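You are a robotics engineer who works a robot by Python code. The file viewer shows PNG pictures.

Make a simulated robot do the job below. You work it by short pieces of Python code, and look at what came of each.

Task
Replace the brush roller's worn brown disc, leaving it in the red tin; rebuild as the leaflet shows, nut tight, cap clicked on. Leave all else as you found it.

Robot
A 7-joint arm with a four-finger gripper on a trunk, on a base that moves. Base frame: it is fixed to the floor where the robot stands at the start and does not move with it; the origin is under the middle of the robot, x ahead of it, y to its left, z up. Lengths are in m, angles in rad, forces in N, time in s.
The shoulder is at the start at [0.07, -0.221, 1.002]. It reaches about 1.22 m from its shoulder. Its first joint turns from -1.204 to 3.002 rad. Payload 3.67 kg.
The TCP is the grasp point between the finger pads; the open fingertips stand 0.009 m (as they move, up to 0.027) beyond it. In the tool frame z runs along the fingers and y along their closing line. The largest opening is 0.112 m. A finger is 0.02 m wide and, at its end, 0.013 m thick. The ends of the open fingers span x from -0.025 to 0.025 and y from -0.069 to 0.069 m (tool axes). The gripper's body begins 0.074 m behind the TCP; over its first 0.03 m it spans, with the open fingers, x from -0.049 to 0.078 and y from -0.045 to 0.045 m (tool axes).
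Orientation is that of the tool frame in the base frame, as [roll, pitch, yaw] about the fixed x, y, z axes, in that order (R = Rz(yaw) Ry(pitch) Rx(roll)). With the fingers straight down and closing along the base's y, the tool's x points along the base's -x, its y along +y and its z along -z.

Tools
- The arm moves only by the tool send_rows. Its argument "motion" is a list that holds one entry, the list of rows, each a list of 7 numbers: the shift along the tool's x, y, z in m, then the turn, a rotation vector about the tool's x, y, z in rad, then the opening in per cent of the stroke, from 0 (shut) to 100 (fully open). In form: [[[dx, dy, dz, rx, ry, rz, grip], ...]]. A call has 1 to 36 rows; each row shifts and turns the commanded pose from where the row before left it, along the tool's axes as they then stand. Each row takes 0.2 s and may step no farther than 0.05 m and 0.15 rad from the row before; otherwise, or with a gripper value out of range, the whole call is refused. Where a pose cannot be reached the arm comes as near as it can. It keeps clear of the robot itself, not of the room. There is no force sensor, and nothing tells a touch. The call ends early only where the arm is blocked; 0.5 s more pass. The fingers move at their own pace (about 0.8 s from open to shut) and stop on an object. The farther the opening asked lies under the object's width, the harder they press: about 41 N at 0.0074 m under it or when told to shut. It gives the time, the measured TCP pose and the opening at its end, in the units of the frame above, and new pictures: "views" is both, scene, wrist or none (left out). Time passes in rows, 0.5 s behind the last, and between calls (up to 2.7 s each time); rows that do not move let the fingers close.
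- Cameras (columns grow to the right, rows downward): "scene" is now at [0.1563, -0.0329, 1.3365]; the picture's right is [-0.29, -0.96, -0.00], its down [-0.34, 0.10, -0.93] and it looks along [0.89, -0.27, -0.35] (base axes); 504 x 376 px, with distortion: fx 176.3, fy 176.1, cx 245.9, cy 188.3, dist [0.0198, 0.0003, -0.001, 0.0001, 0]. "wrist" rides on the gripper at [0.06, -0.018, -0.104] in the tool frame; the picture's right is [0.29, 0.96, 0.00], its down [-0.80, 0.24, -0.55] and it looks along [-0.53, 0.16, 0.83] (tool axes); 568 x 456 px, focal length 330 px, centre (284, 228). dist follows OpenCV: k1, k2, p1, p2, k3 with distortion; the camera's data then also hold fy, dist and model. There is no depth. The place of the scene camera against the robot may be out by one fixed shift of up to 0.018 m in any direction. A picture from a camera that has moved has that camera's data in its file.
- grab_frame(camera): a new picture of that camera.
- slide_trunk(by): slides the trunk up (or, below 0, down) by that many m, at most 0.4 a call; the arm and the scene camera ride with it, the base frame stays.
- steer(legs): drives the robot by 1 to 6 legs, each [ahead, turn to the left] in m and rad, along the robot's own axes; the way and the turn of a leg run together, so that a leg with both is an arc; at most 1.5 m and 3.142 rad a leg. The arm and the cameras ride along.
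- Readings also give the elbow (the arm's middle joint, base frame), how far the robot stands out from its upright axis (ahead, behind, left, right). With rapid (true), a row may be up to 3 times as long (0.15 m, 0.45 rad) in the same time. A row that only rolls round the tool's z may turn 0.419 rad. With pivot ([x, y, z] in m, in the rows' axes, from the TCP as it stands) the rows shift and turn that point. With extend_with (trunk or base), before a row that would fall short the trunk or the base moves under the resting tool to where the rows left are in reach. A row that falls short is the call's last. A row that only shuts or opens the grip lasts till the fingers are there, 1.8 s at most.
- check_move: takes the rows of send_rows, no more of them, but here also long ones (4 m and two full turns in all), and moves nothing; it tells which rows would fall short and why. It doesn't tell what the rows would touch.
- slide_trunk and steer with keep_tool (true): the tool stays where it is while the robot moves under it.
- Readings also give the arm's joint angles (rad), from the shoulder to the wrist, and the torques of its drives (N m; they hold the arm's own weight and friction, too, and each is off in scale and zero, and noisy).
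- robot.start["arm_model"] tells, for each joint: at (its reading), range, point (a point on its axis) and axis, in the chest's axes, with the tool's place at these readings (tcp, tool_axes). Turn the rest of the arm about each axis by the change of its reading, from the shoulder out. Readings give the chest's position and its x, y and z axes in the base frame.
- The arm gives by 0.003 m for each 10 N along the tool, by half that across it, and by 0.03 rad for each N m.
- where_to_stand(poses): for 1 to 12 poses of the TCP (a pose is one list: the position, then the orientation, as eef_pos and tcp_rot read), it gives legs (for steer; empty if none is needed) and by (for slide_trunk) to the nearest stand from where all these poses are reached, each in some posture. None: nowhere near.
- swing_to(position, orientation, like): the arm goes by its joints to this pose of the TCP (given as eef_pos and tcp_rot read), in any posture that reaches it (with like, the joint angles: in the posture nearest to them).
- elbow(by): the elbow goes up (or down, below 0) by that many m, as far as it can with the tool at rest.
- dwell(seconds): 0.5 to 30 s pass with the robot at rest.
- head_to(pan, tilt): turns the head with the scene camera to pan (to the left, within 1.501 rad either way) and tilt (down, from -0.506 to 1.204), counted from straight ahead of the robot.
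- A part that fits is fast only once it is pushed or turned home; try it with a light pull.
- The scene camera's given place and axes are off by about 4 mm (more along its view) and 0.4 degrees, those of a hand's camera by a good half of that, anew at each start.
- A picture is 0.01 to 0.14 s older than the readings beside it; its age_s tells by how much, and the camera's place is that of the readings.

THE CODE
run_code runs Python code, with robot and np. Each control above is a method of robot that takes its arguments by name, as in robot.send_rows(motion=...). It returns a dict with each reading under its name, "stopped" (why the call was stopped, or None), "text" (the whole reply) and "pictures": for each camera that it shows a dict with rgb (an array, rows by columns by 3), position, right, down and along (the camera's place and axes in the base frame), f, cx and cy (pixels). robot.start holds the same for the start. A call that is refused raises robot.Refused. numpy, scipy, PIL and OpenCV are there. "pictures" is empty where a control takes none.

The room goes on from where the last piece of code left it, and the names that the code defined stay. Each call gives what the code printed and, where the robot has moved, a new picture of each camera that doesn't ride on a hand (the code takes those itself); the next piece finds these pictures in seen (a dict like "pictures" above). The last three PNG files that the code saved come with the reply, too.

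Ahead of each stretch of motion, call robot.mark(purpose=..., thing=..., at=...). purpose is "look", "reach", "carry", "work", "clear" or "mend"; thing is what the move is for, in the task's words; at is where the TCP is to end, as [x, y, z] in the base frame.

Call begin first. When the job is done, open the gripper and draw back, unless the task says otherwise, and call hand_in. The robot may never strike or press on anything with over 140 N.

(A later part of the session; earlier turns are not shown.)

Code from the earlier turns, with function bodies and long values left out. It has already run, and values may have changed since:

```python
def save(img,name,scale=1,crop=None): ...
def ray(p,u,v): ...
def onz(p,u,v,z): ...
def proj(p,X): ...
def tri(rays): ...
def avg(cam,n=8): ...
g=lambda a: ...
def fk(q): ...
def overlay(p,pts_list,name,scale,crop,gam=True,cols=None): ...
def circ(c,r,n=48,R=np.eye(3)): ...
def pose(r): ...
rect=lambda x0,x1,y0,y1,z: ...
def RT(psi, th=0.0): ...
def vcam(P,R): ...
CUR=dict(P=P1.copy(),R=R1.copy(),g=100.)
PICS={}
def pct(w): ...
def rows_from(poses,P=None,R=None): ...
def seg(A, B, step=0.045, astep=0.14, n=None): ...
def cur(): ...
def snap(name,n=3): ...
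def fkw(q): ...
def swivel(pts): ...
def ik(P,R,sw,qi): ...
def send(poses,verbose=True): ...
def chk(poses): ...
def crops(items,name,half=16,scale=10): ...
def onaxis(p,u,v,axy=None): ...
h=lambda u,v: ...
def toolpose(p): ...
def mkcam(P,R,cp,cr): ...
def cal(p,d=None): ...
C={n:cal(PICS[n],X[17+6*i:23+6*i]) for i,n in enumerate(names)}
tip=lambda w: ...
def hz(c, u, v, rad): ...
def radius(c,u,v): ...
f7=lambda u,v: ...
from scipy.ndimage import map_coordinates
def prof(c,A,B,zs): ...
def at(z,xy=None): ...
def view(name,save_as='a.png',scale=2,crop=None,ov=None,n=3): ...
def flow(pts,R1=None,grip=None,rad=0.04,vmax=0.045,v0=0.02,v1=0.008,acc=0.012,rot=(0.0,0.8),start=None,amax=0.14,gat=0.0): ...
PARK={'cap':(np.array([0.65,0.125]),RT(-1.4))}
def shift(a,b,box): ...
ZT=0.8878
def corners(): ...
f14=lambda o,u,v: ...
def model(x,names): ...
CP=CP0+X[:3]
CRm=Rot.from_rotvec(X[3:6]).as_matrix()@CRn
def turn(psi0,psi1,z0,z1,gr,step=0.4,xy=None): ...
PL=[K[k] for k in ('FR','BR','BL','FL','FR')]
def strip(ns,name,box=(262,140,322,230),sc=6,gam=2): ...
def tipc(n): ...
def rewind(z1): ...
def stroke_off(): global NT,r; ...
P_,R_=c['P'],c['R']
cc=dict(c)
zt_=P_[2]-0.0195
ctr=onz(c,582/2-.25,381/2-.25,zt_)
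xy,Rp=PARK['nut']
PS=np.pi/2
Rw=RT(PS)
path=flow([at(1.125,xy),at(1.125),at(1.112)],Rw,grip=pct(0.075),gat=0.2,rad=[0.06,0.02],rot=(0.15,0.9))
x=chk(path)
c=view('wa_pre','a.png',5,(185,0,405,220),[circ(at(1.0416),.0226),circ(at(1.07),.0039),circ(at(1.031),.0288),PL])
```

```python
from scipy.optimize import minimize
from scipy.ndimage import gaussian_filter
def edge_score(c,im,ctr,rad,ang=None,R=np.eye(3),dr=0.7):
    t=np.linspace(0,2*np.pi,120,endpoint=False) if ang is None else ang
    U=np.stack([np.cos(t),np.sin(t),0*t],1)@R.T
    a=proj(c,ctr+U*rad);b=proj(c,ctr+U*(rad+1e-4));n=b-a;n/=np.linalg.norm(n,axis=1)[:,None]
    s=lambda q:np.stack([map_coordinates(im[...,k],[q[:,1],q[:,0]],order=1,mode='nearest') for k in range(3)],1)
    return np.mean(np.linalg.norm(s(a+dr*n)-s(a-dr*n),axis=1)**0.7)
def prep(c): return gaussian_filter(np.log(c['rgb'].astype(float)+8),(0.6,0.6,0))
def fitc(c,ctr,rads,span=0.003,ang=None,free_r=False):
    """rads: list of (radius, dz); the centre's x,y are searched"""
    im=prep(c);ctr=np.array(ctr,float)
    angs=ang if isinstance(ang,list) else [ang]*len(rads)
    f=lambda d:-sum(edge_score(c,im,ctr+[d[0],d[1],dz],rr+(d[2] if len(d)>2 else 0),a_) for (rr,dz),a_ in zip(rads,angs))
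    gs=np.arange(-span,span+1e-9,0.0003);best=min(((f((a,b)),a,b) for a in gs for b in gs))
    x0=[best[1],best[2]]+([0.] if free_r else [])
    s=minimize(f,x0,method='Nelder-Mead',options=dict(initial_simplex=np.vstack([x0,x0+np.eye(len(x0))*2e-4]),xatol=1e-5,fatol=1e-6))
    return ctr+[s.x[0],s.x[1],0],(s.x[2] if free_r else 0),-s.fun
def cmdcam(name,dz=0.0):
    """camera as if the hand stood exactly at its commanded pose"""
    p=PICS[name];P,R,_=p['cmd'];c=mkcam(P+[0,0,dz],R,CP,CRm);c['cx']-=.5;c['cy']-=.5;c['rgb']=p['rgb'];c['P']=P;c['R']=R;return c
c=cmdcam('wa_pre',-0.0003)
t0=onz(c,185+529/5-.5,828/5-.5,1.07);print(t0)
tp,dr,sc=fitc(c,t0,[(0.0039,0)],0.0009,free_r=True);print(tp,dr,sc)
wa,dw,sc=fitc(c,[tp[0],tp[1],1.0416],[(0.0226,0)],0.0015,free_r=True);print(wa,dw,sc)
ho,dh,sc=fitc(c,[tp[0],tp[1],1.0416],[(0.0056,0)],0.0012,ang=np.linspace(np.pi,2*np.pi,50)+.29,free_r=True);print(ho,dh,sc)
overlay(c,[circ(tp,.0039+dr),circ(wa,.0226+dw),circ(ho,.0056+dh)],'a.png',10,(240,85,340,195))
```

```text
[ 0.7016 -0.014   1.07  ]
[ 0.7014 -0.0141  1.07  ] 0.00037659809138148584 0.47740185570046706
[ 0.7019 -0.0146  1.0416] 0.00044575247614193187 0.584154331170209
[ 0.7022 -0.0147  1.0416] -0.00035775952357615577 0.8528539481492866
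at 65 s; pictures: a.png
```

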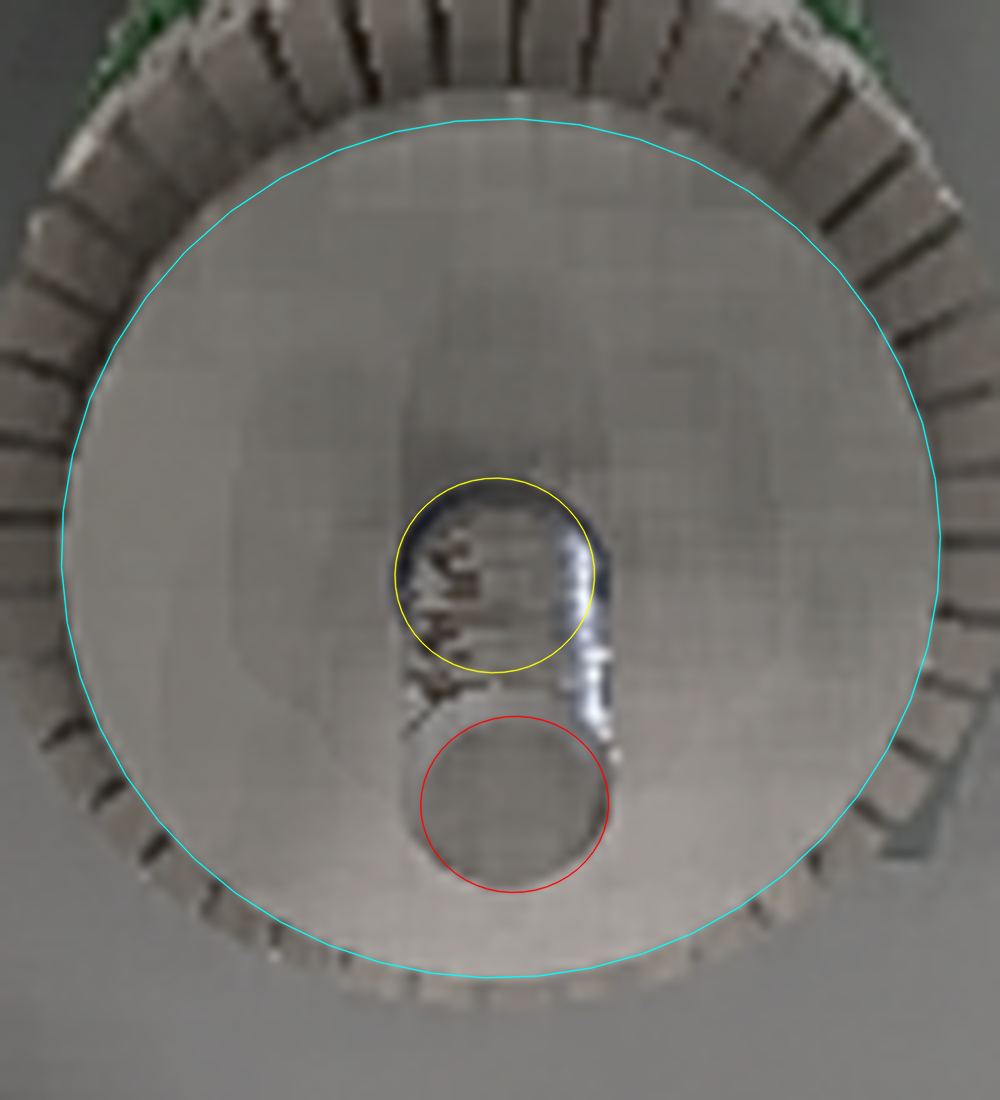

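```python
AXY=np.array([0.7018,-0.0143])
print('washer bottom',hz(c,240+515/10-.5,85+88/10-.5,0.023))
ZW=1.0625
robot.mark(purpose='reach',thing='washer',at=at(ZW).tolist())
path=flow([at(ZW)],grip=pct(0.056),v0=0.02,v1=0.005)
r=send(path)
c=view('wa_open');c=cmdcam('wa_open')
overlay(c,[circ(at(1.0416),.023),circ(at(1.0348),.023),circ(at(1.07),.0039),circ(at(1.031),.029)],'a.png',5,(195,70,395,280))
r=send([(at(ZW),Rw,0)])
c=view('wa_grip');c=cmdcam('wa_grip')
overlay(c,[circ(at(1.0416),.023),circ(at(1.0348),.023),circ(at(1.07),.0039),circ(at(1.031),.029)],'b.png',5,(195,70,395,280))
```

```text
washer bottom 1.0330604037980093
t 66.9 cmd [ 0.7018 -0.0143  1.0625] err mm [-1.1  0.7 -1.1] rot mrad [ 3. -1. -1.] w 0.0555 q [ 2.62  0.77  0.38  2.08 -1.05 -1.02 -0.39] tq [ 31.7 -17.2  12.3  -8.3  -0.1   0.1   0.3]
t 68.2 cmd [ 0.7018 -0.0143  1.0625] err mm [-1.9 -0.4  0.4] rot mrad [ 1. -1. -1.] w 0.0422 q [ 2.62  0.76  0.38  2.08 -1.05 -1.02 -0.39] tq [ 30.1 -19.5  12.   -8.8   0.1   0.    0.4]
at 68 s; pictures: scene, a.png, b.png
```

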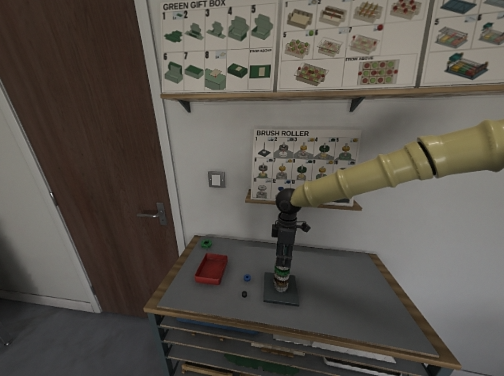

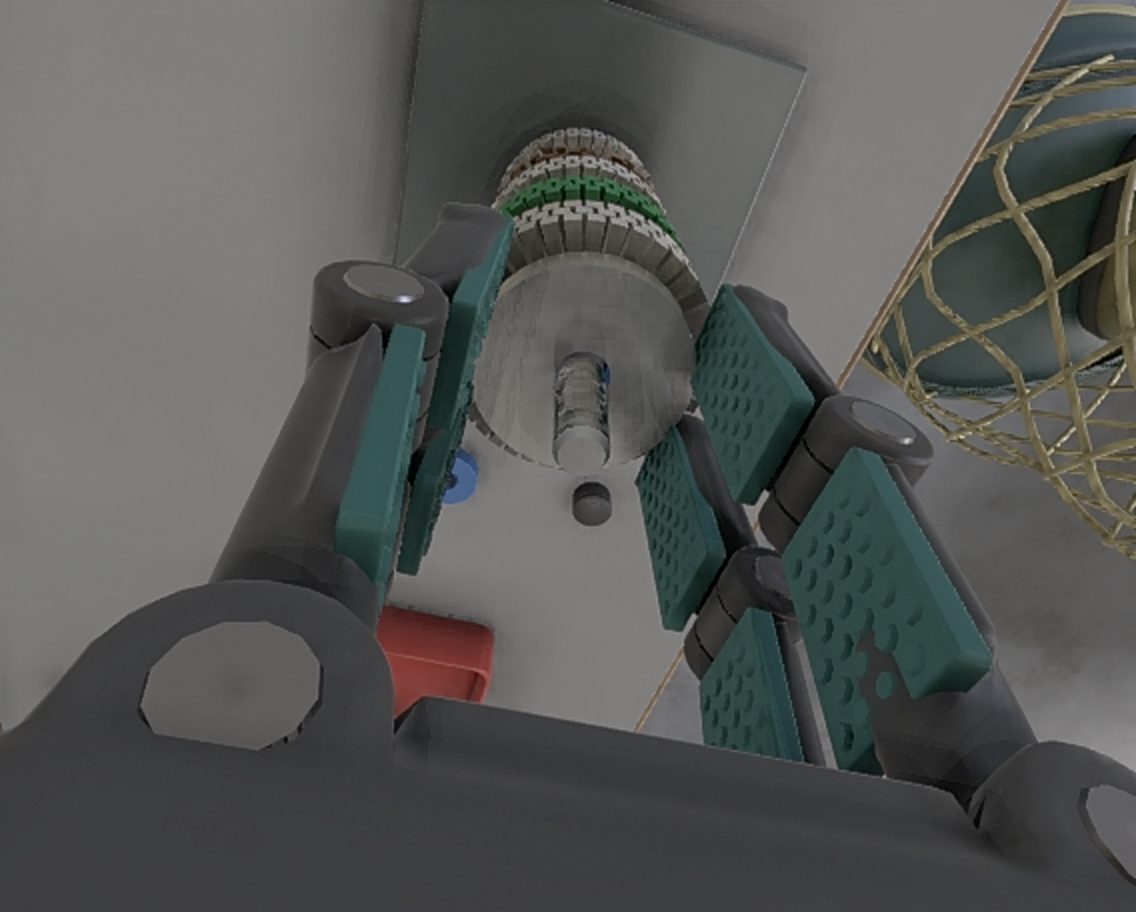

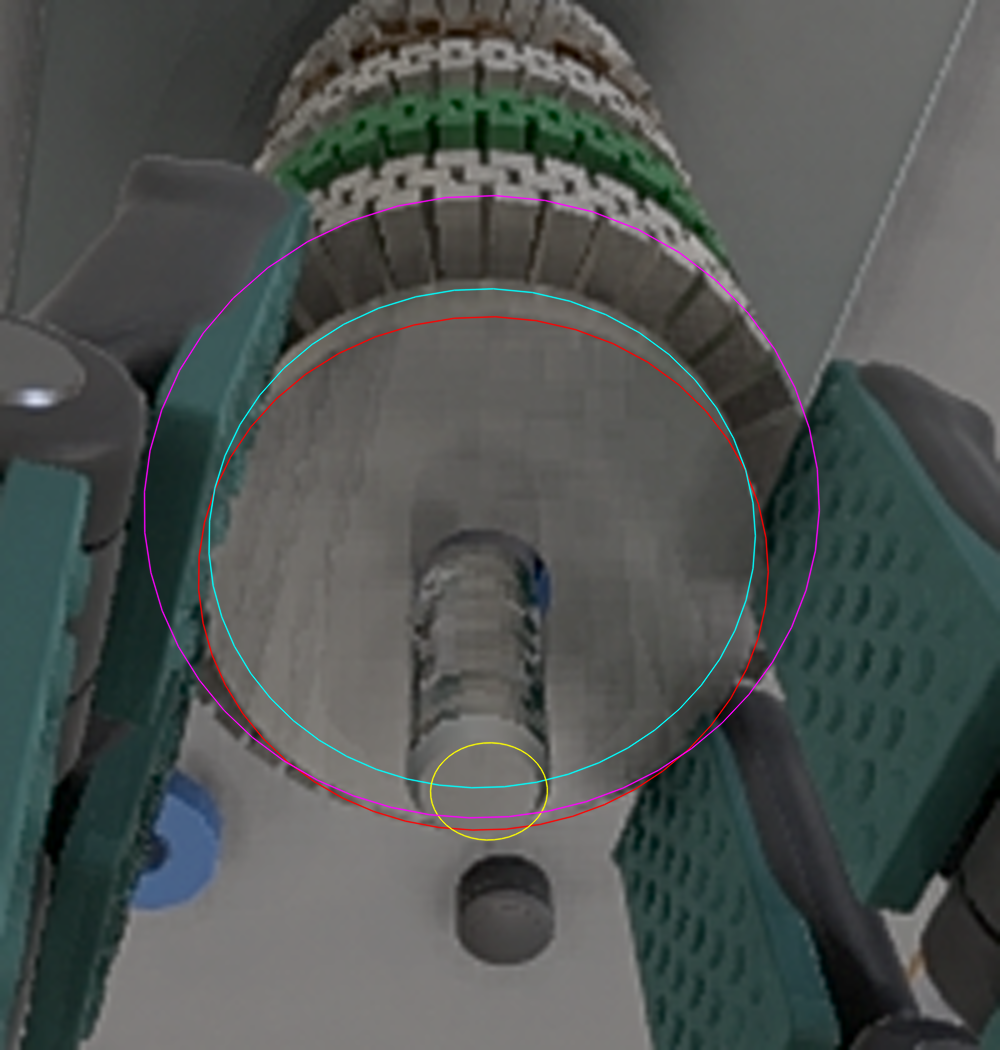

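```python
def view(name,save_as=None,scale=2,crop=None,ov=None,n=3):
    w=snap(name,n);c=cmdcam(name);C[name]=c
    if save_as: overlay(c,ov or [],save_as,scale,crop or (0,0,568,456))
    return c
def safe(path):
    for i in range(0,min(len(path),36),36):
        x=robot.check_move(motion=[rows_from(path[:36])]);assert 'every row' in x['text'],x['text']
    return send(path)
AXY=np.array([0.7023,-0.0143])
GR={'washer':dict(axy=AXY.copy(),z=ZW,bot=1.032)}
PARK['washer']=(np.array([0.775,-0.265]),Rw)
def lift_and_park(name,zup,zdown,thing):
    xy,Rp=PARK[name]
    robot.mark(purpose='carry',thing=thing,at=at(zdown,xy).tolist())
    z0=CUR['P'][2]
    up=flow([at(z0+0.004),at(zup-0.012)],v0=0.006,v1=0.02,acc=0.005,vmax=0.022,rad=0.002)
    rest=flow([at(zup+0.012),at(zup+0.012,xy),at(zdown,xy)],Rp,rad=[0.024,0.06],v0=0.02,v1=0.003,start=up[-1])
    return safe(up+rest)
zd=ZT+(ZW-1.032)
r=lift_and_park('washer',ZW+(1.072-1.032)+0.012,zd+0.0002,'washer')
c=view('wa_down','a.png',2)
```

```text
t 72.3 cmd [ 0.775  -0.265   0.9185] err mm [-0.3 -1.2 -0.3] rot mrad [ 5. -2. -3.] w 0.0422 q [ 2.58  1.43  0.35  1.94 -1.54 -1.32 -0.69] tq [ 21.7 -31.9  16.9  -0.5   0.    0.1   0.3]
at 72 s; pictures: scene, a.png
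```

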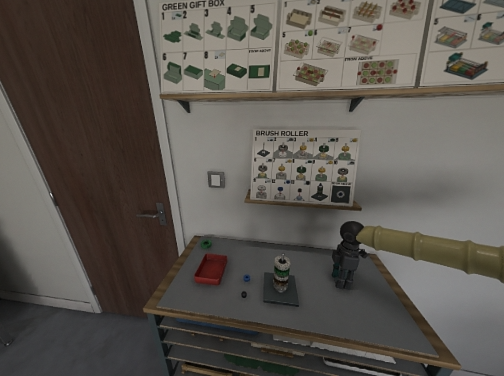

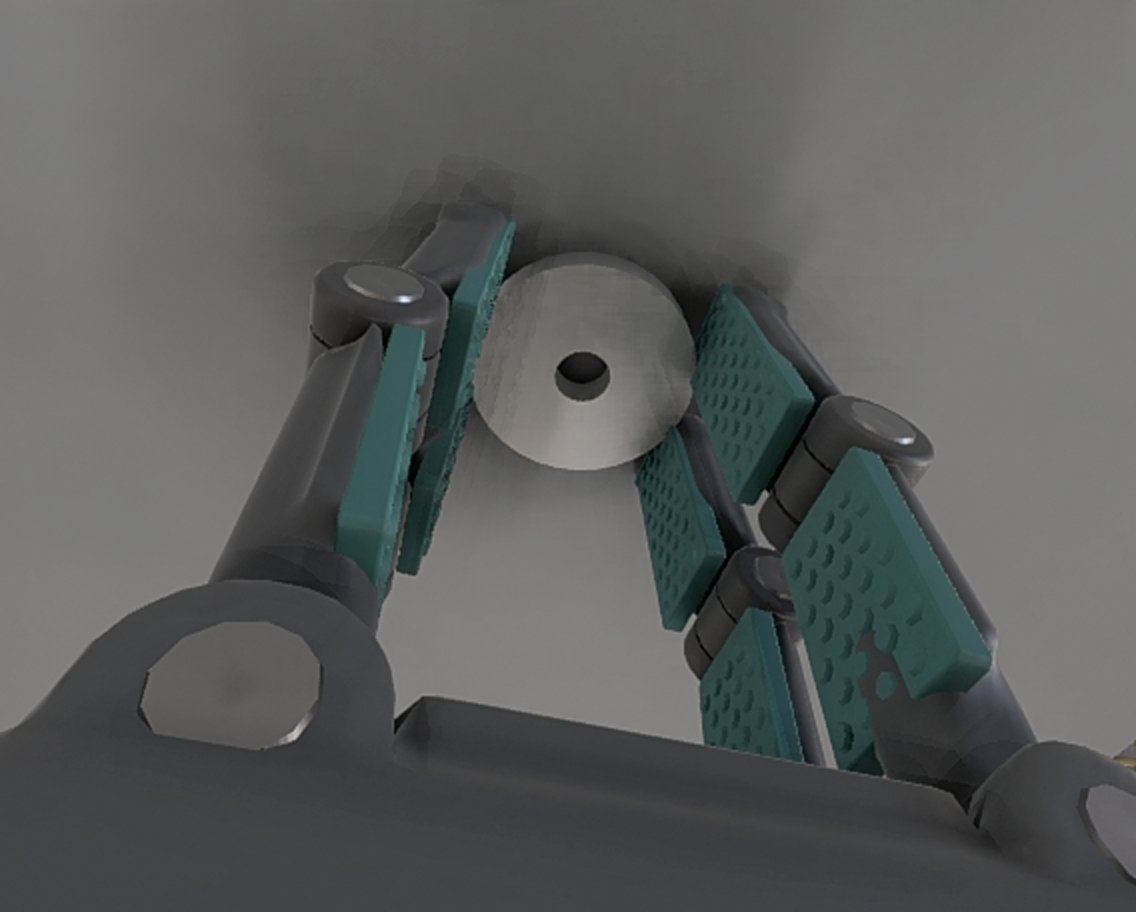

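```python
def toolcam(name):
    c=mkcam(np.zeros(3),RT(PS),CP,CRm);c['cx']-=.5;c['cy']-=.5;c['rgb']=PICS[name]['rgb'];return c   # origin at the TCP, base axes
def release(name,thing,w):
    xy,Rp=PARK[name]
    robot.mark(purpose='clear',thing=thing,at=(CUR['P']+[0,0,0.04]).tolist())
    r=send([(CUR['P'].copy(),CUR['R'],pct(w))]);GR[name]['zdown']=CUR['P'][2]
    view(name+'_rel');return r
def back_to_axis(thing,zpre,w,Rg=None):
    P=CUR['P'].copy()
    robot.mark(purpose='reach',thing=thing,at=at(zpre).tolist())
    path=flow([at(1.122,P[:2]),at(1.122),at(zpre)],Rg,grip=pct(w),gat=0.2,rad=[0.07,0.02])
    return safe(path)
r=release('washer','washer',0.058)
tc=toolcam('wa_down');a,dr,_=fitc(tc,[0,0,-0.0209],[(0.023,0)],0.0015,free_r=True);print(a,dr)
tc2=toolcam('washer_rel');a2,dr,_=fitc(tc2,[0,0,-0.0209],[(0.023,0)],0.0015,free_r=True);print(a2,dr)
overlay(tc2,[circ(a2,.023+dr),circ(a2,.0057),circ(a2-[0,0,.009],.0057),circ(a2-[0,0,.009],.023+dr)],'b.png',8,(228,118,356,244))
r=back_to_axis('grey disc',1.105,0.074)
c=view('g3_pre','a.png',7,(220,45,365,205),[circ(at(1.07),.0039),circ(at(1.032),.029),circ(at(1.032),.0057)])
```

```text
t 73.2 cmd [ 0.775  -0.265   0.9185] err mm [ 0.   0.2 -1. ] rot mrad [ 5. -2. -3.] w 0.0576 q [ 2.58  1.43  0.35  1.94 -1.54 -1.32 -0.69] tq [ 22.3 -32.8  17.8  -0.8   0.    0.    0.4]
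[ 0.0002 -0.0003 -0.0209] -2.351246785582388e-05
[-0.0004  0.0004 -0.0209] 3.8513402591451694e-05
t 76.2 cmd [ 0.7023 -0.0143  1.105 ] err mm [-0.3  0.5 -1.1] rot mrad [ 3. -2. -3.] w 0.0737 q [ 2.5   0.96  0.68  2.06 -1.17 -1.3  -0.3 ] tq [ 32.  -19.8  15.1  -8.2   0.2   0.1   0.2]
at 76 s; pictures: scene, b.png, a.png
```

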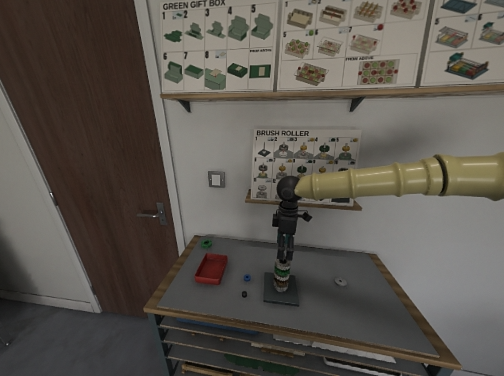

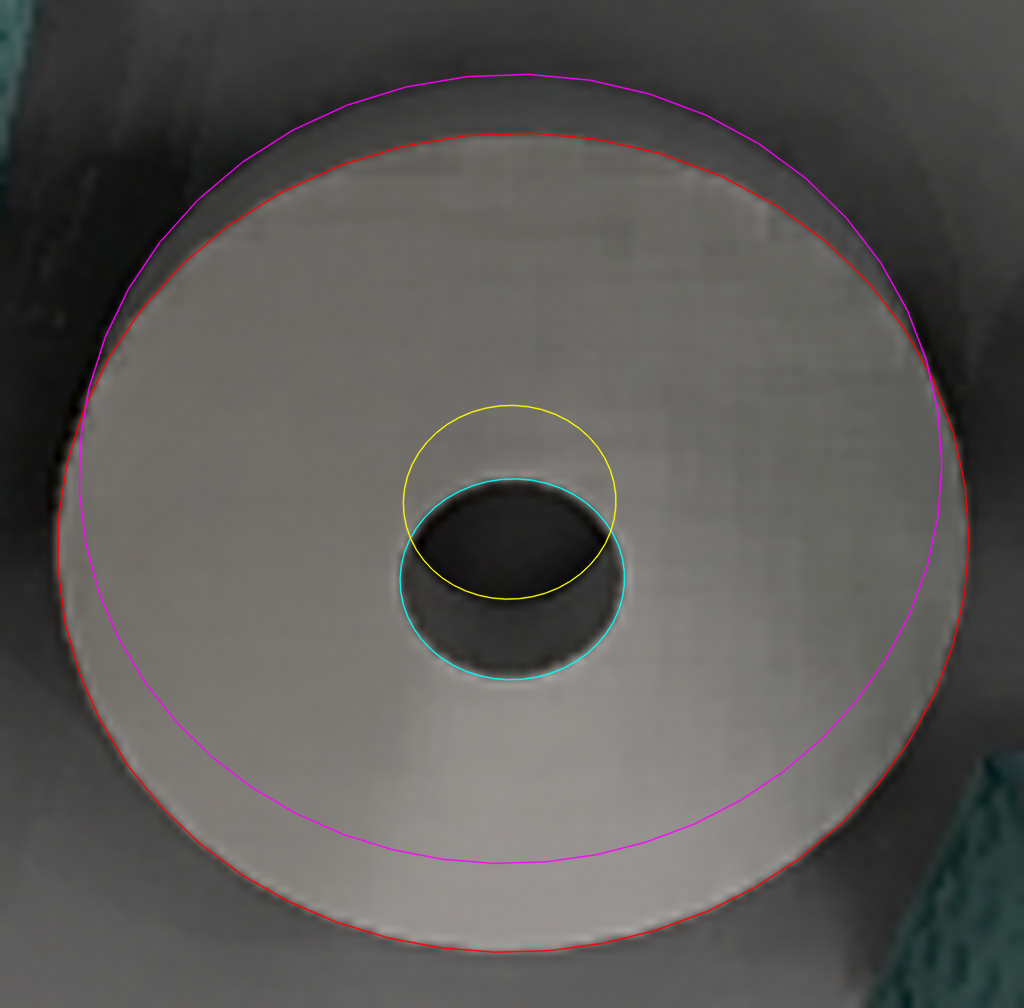

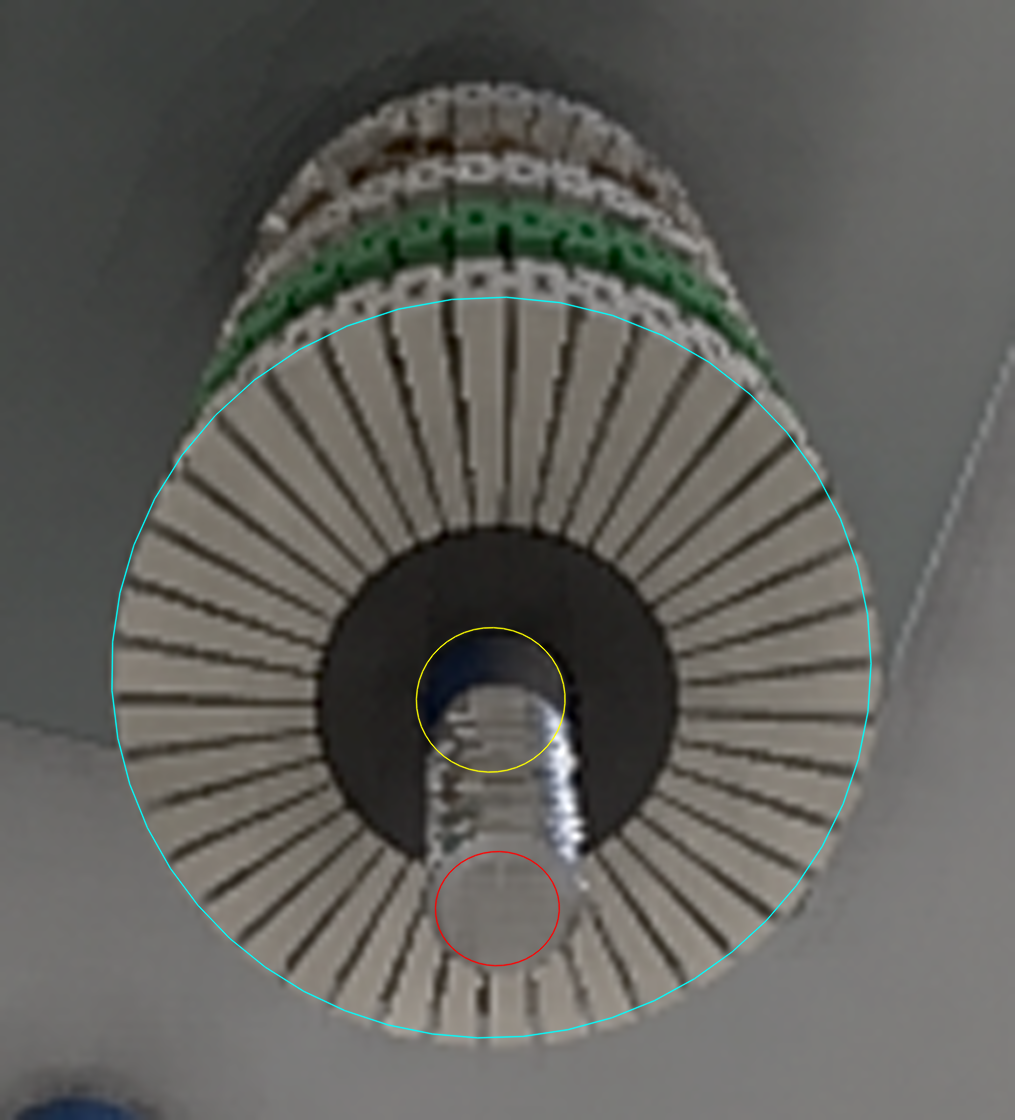

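```python
def locate(name,ztop,rads,span=0.0018):
    c=cmdcam(name,-0.0005)
    a,dr,sc=fitc(c,at(ztop),rads,span,ang=None,free_r=True);print('centre',a,'dr',round(dr,5),'score',round(sc,2));return a,dr
a,dr=locate('g3_pre',1.0325,[(0.0142,0)])
AXY=a[:2].copy()
def take(name,thing,ztcp,bot,wopen):
    GR[name]=dict(axy=AXY.copy(),z=ztcp,bot=bot)
    robot.mark(purpose='reach',thing=thing,at=at(ztcp).tolist())
    path=flow([at(ztcp)],grip=pct(wopen),v0=0.02,v1=0.004)
    r=safe(path+[(at(ztcp),CUR['R'],pct(wopen)),(at(ztcp),CUR['R'],0)])
    GR[name]['w']=r['grip_width']
    return view(name+'_grip')
c=take('g3','grey disc',1.0452,1.0165,0.070)
overlay(c,[circ(at(1.0325),.0142),circ(at(1.0325),.029),circ(at(1.07),.0039)],'a.png',5,(195,70,395,290))
```

```text
centre [ 0.7018 -0.0141  1.0325] dr -0.00029 score 1.13
t 78.9 cmd [ 0.7018 -0.0141  1.0452] err mm [-0.3  0.2  0.2] rot mrad [ 5.  0. -3.] w 0.0554 q [ 2.43  0.96  0.64  2.09 -1.24 -1.22 -0.27] tq [ 30.6 -18.4  15.3  -6.6   0.1  -0.    0.3]
at 79 s; pictures: scene, a.png
```

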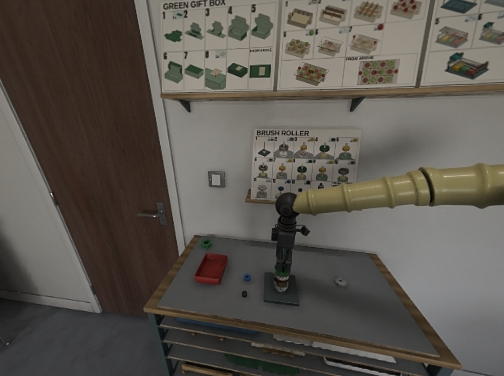

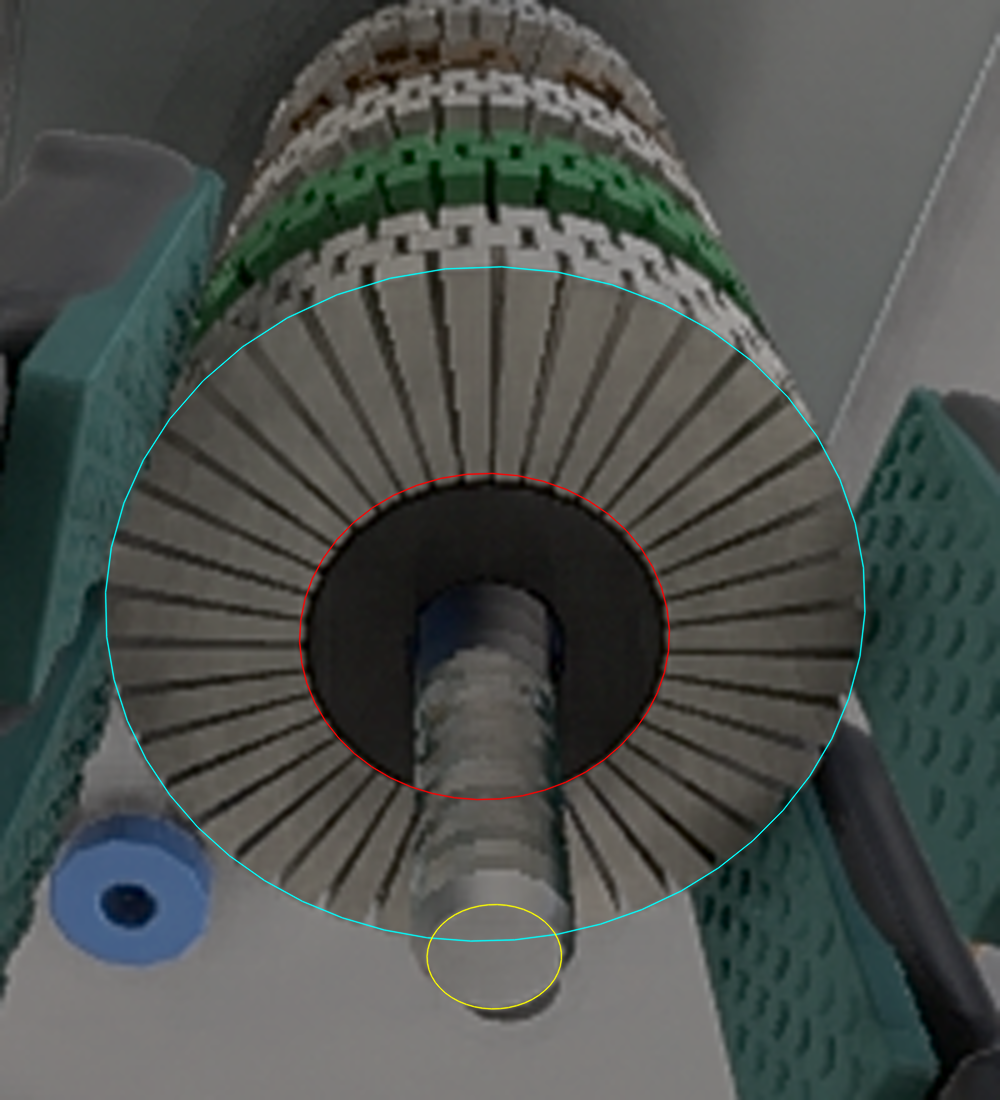

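```python
PARK['g3']=(np.array([0.68,-0.265]),Rw)
def park(name,thing,wrel):
    G=GR[name];off=G['z']-G['bot']
    r=lift_and_park(name,1.072+off+0.010,ZT+off+0.0002,thing)
    view(name+'_down')
    return release(name,thing,wrel)
r=park('g3','grey disc',0.070)
tc=toolcam('g3_down');a,dr,_=fitc(tc,[0,0,-0.0127],[(0.0139,0)],0.0015,free_r=True);print(a,dr)
tc2=toolcam('g3_rel');a2,dr,_=fitc(tc2,[0,0,-0.0127],[(0.0139,0)],0.0015,free_r=True);print(a2,dr)
tc2['rgb']=g(tc2['rgb'])
overlay(tc2,[circ(a2,.0139+dr),circ(a2,.0057),circ(a2-[0,0,.016],.0057),circ(a2-[0,0,.016],.029)],'b.png',6,(205,105,380,265))
r=back_to_axis('spacer',1.105,0.055)
c=view('s4_pre','a.png',7,(220,35,365,195),[circ(at(1.07),.0039),circ(at(1.0075),.029),circ(at(1.0165),.0057)])
```

```text
t 82.7 cmd [ 0.68   -0.265   0.9167] err mm [-1.4 -0.5 -0.7] rot mrad [-1.  3. -3.] w 0.0554 q [ 2.5   1.71  0.57  2.17 -1.7  -1.58 -0.6 ] tq [ 13.4 -27.6  16.4   1.9   0.2   0.2   0.3]
t 83.4 cmd [ 0.68   -0.265   0.9167] err mm [-0.8  0.1 -0.8] rot mrad [ 1.  3. -2.] w 0.0703 q [ 2.5   1.71  0.57  2.17 -1.7  -1.58 -0.6 ] tq [ 15.  -30.9  15.9   2.1   0.    0.2   0.3]
[-0.0002  0.0002 -0.0127] 8.285706464053775e-05
[-0.0006  0.0012 -0.0127] 0.0001338561257483751
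t 86.3 cmd [ 0.7018 -0.0141  1.105 ] err mm [-0.3 -0.1 -0.3] rot mrad [ 2.  3. -4.] w 0.0548 q [ 2.41  1.02  0.81  2.06 -1.21 -1.38 -0.27] tq [ 31.8 -17.9  15.7  -6.2   0.1   0.1   0.2]
at 86 s; pictures: scene, b.png, a.png
```

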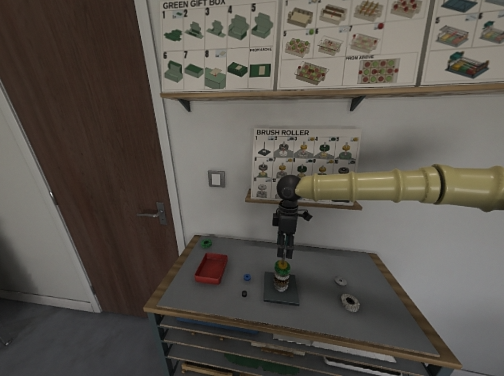

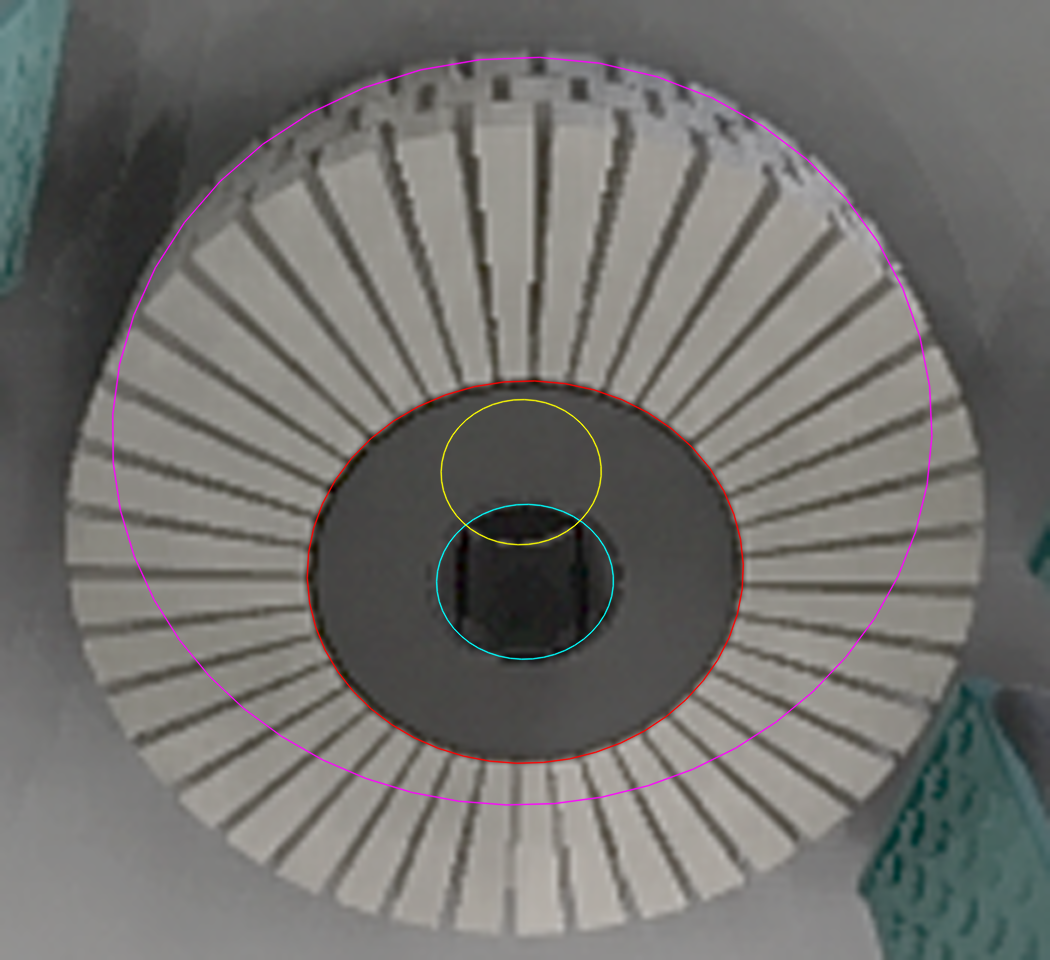

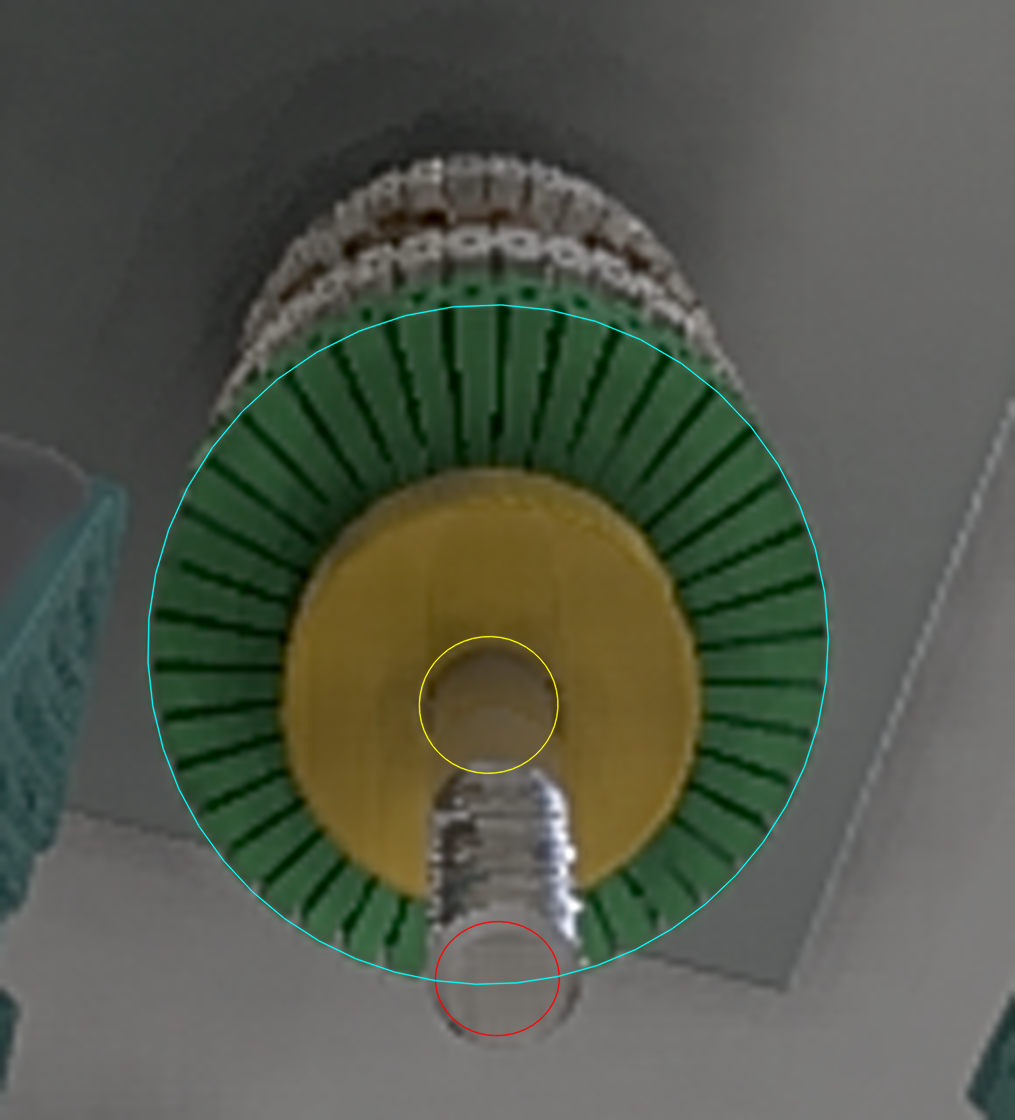

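```python
a,dr=locate('s4_pre',1.0165,[(0.0172,0)])
c=cmdcam('s4_pre',-0.0005)
AXY=a[:2].copy()
print('spacer bottom',hz(c,220+495/7-.5,35+466/7-.5,0.0172+dr),'top',hz(c,220+495/7-.5,35+503/7-.5,0.0172+dr))
b,db=locate('s4_pre',1.0075,[(0.029,0)])
overlay(c,[circ(a,.0172+dr),circ(a-[0,0,.009],.0172+dr),circ(b,.029+db)],'a.png',9,(235,70,345,185))
```

```text
centre [ 0.7015 -0.014   1.0165] dr 0.00023 score 0.72
spacer bottom 1.0090574807494945 top 1.0210456598904225
centre [ 0.7018 -0.0145  1.0075] dr -0.00012 score 0.59
at 86 s; pictures: a.png
```

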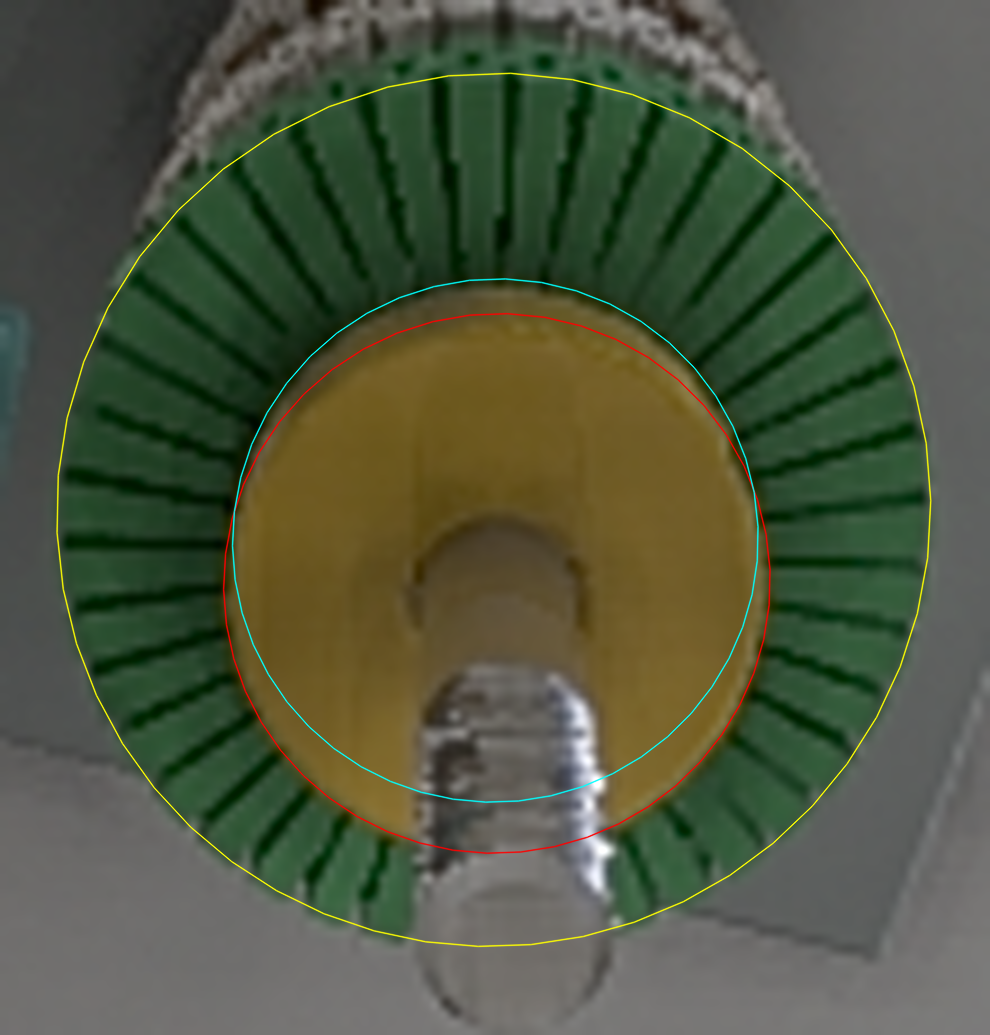

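```python
AXY=np.array([0.7016,-0.0140])
c=take('s4','spacer',1.0378,1.0078,0.047)
overlay(c,[circ(at(1.017),.0165),circ(at(1.0078),.029),circ(at(1.07),.0039)],'c.png',4,(195,70,395,300))
assert 0.028<GR['s4']['w']<0.036
PARK['s4']=(np.array([0.775,-0.2]),Rw)
def park(name,thing,wrel,extra=0.001):
    G=GR[name];off=G['z']-G['bot']
    r=lift_and_park(name,1.072+off+0.010,ZT+off+extra,thing)
    view(name+'_down')
    return release(name,thing,wrel)
r=park('s4','spacer',0.047)
def inhand(n,zt,rad,span=0.0018):
    tc=toolcam(n);a,dr,sc=fitc(tc,[0,0,zt],[(rad,0)],span,free_r=True);print(n,'in hand',a,'dr',round(dr,5),round(sc,2));return tc,a,dr
inhand('s4_down',-0.0208,0.0057);tc2,a2,dr=inhand('s4_rel',-0.0208,0.0057)
tc2['rgb']=g(tc2['rgb'])
overlay(tc2,[circ(a2,.0057+dr),circ(a2-[0,0,.009],.0057+dr),circ(a2-[0,0,.001],.0175),circ(a2-[0,0,.008],.0175)],'b.png',8,(235,125,350,240))
r=back_to_axis('green disc',1.105,0.074)
c=view('gr_pre','a.png',7,(220,35,365,195),[circ(at(1.07),.0039),circ(at(1.0078),.029),circ(at(1.0078),.014)])
a,dr=locate('gr_pre',1.0078,[(0.014,0)])
```

```text
t 88.1 cmd [ 0.7016 -0.014   1.0378] err mm [-0.6 -0.4  0.2] rot mrad [ 3.  2. -1.] w 0.0301 q [ 2.32  1.02  0.78  2.09 -1.3  -1.29 -0.24] tq [ 31.5 -17.3  15.7  -5.3   0.    0.1   0.4]
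t 92.1 cmd [ 0.775  -0.2     0.9188] err mm [ 0.1 -1.8 -0.4] rot mrad [ 1.  1. -2.] w 0.0301 q [ 2.31  1.33  0.59  1.96 -1.51 -1.28 -0.58] tq [ 25.  -24.8  17.6  -3.3  -0.3   0.2   0.3]
t 92.7 cmd [ 0.775  -0.2     0.9188] err mm [-1.5 -0.4 -0.5] rot mrad [ 1.  1. -2.] w 0.0469 q [ 2.31  1.33  0.59  1.96 -1.51 -1.28 -0.58] tq [ 25.9 -24.4  16.9  -1.6   0.    0.1   0.4]
s4_down in hand [-0.0001  0.0001 -0.0208] dr -5e-05 0.95
s4_rel in hand [ 0.0004  0.0002 -0.0208] dr -3e-05 1.04
t 95.5 cmd [ 0.7016 -0.014   1.105 ] err mm [-1.6 -0.5  0. ] rot mrad [ 1.  1. -2.] w 0.0732 q [ 2.4   1.02  0.82  2.06 -1.22 -1.39 -0.27] tq [ 31.5 -18.   15.6  -6.   -0.    0.1   0.4]
centre [ 0.7026 -0.0138  1.0078] dr -0.00011 score 0.7
at 96 s; pictures: scene, c.png, b.png, a.png
```

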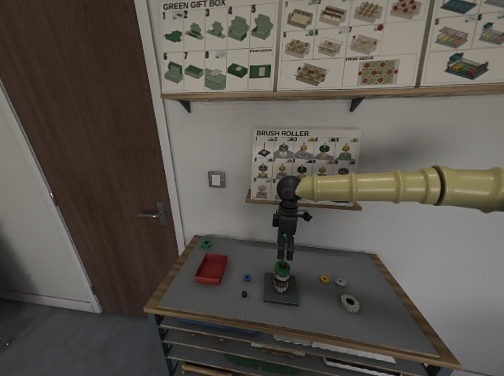

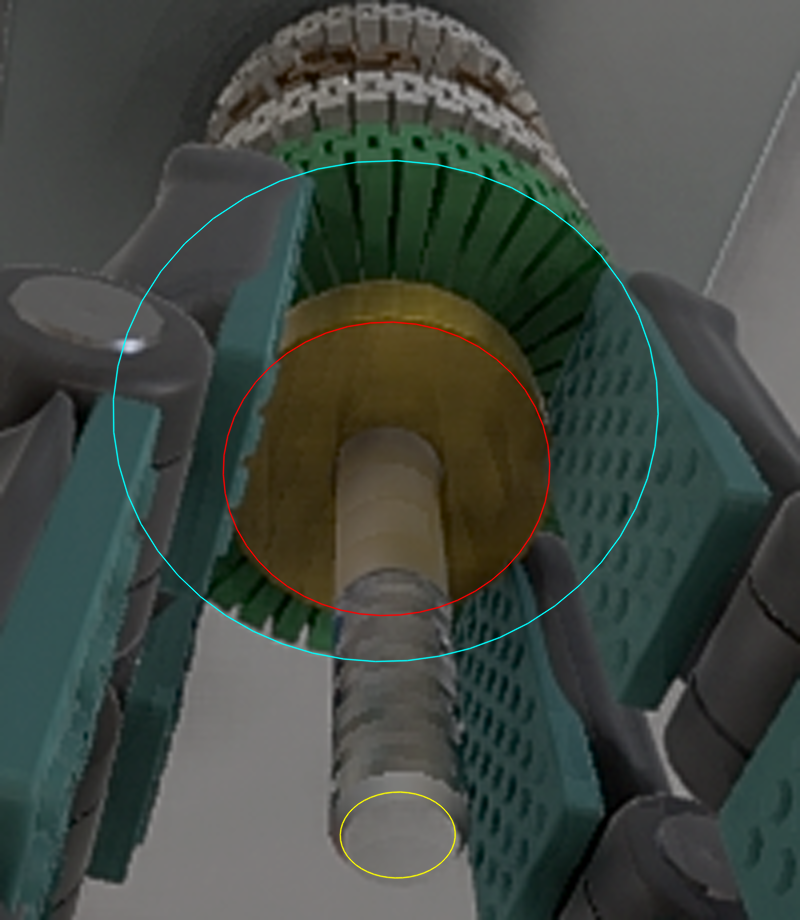

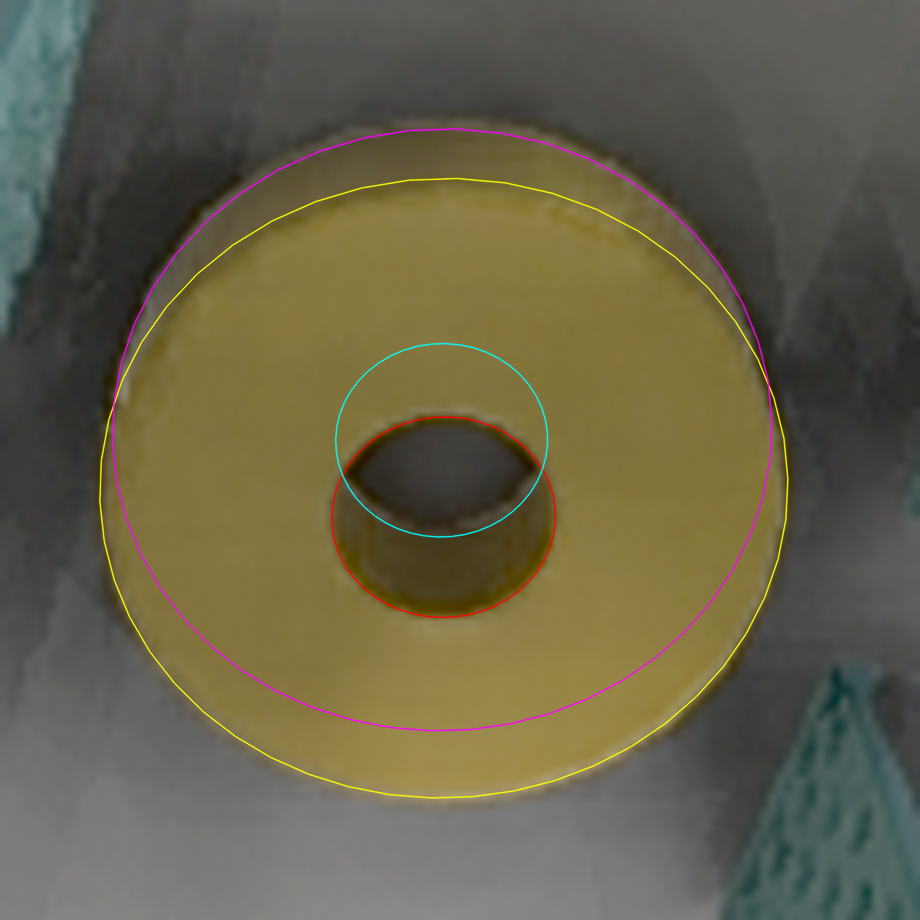

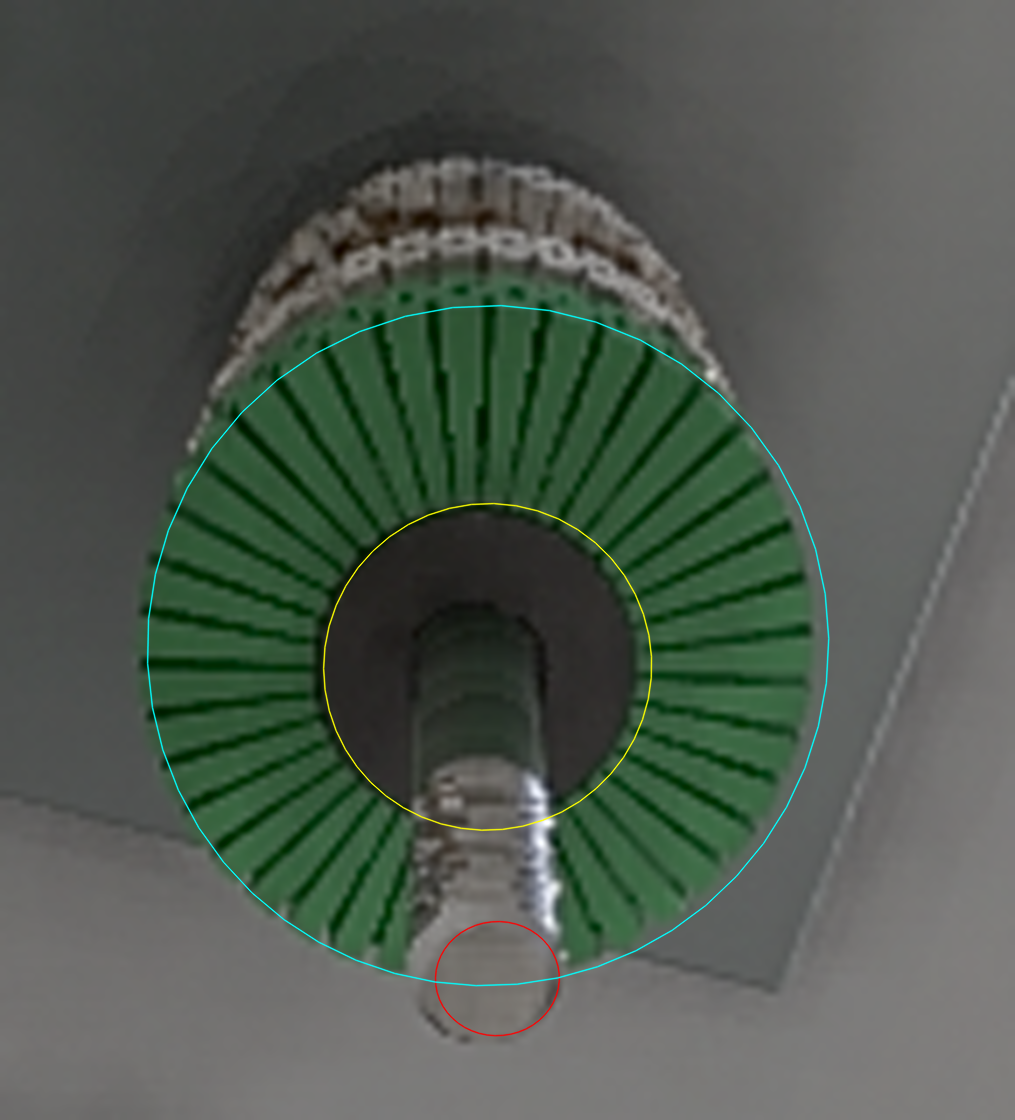

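```python
AXY=np.array([0.7021,-0.0139])
c=take('gr','green disc',1.0203,0.9917,0.070)
overlay(c,[circ(at(1.0078),.014),circ(at(1.0078),.029),circ(at(1.07),.0039)],'c.png',3,(170,70,420,400))
assert 0.052<GR['gr']['w']<0.059
PARK['gr']=(np.array([0.68,-0.195]),Rw)
r=park('gr','green disc',0.070)
inhand('gr_grip',-0.0126,0.014);inhand('gr_down',-0.0126,0.014);tc2,a2,dr=inhand('gr_rel',-0.0126,0.014)
overlay(tc2,[circ(a2,.014+dr),circ(a2,.029)],'b.png',2,(0,0,568,456))
r=back_to_axis('spacer',1.105,0.055)
c=view('s3_pre','a.png',7,(220,35,365,195),[circ(at(1.07),.0039),circ(at(0.983),.029),circ(at(0.9912),.0175)])
a,dr=locate('s3_pre',0.9912,[(0.0175,0)])
```

```text
t 97.8 cmd [ 0.7021 -0.0139  1.0203] err mm [-0.5  0.3  0.1] rot mrad [-1.  5. -3.] w 0.0551 q [ 2.3   1.02  0.76  2.09 -1.32 -1.26 -0.24] tq [ 31.4 -16.5  16.1  -5.2  -0.1   0.1   0.3]
t 101.5 cmd [ 0.68   -0.195   0.9174] err mm [-1.2 -1.3  1. ] rot mrad [ 1. -1. -0.] w 0.0551 q [ 2.42  1.48  0.54  2.19 -1.62 -1.38 -0.44] tq [ 17.  -25.2  14.2  -0.2   0.8   0.1   0.4]
t 102.0 cmd [ 0.68   -0.195   0.9174] err mm [-0.4 -1.7 -2. ] rot mrad [ 1. -1. -0.] w 0.0703 q [ 2.42  1.48  0.54  2.19 -1.62 -1.38 -0.44] tq [ 20.  -26.2  16.9  -0.3   0.   -0.    0.2]
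gr_grip in hand [-0.0001  0.0004 -0.0126] dr 5e-05 0.76
gr_down in hand [ 0.0004 -0.001  -0.0126] dr -0.00027 0.86
gr_rel in hand [ 0.0002  0.001  -0.0126] dr 7e-05 0.85
t 104.6 cmd [ 0.7021 -0.0139  1.105 ] err mm [-1.2  0.4 -1.1] rot mrad [ 1. -1. -0.] w 0.0551 q [ 2.41  1.02  0.81  2.06 -1.22 -1.38 -0.27] tq [ 32.1 -18.6  16.7  -6.5  -0.1   0.2   0.4]
centre [ 0.7025 -0.0143  0.9912] dr -0.00011 score 0.49
at 105 s; pictures: scene, c.png, b.png, a.png
```

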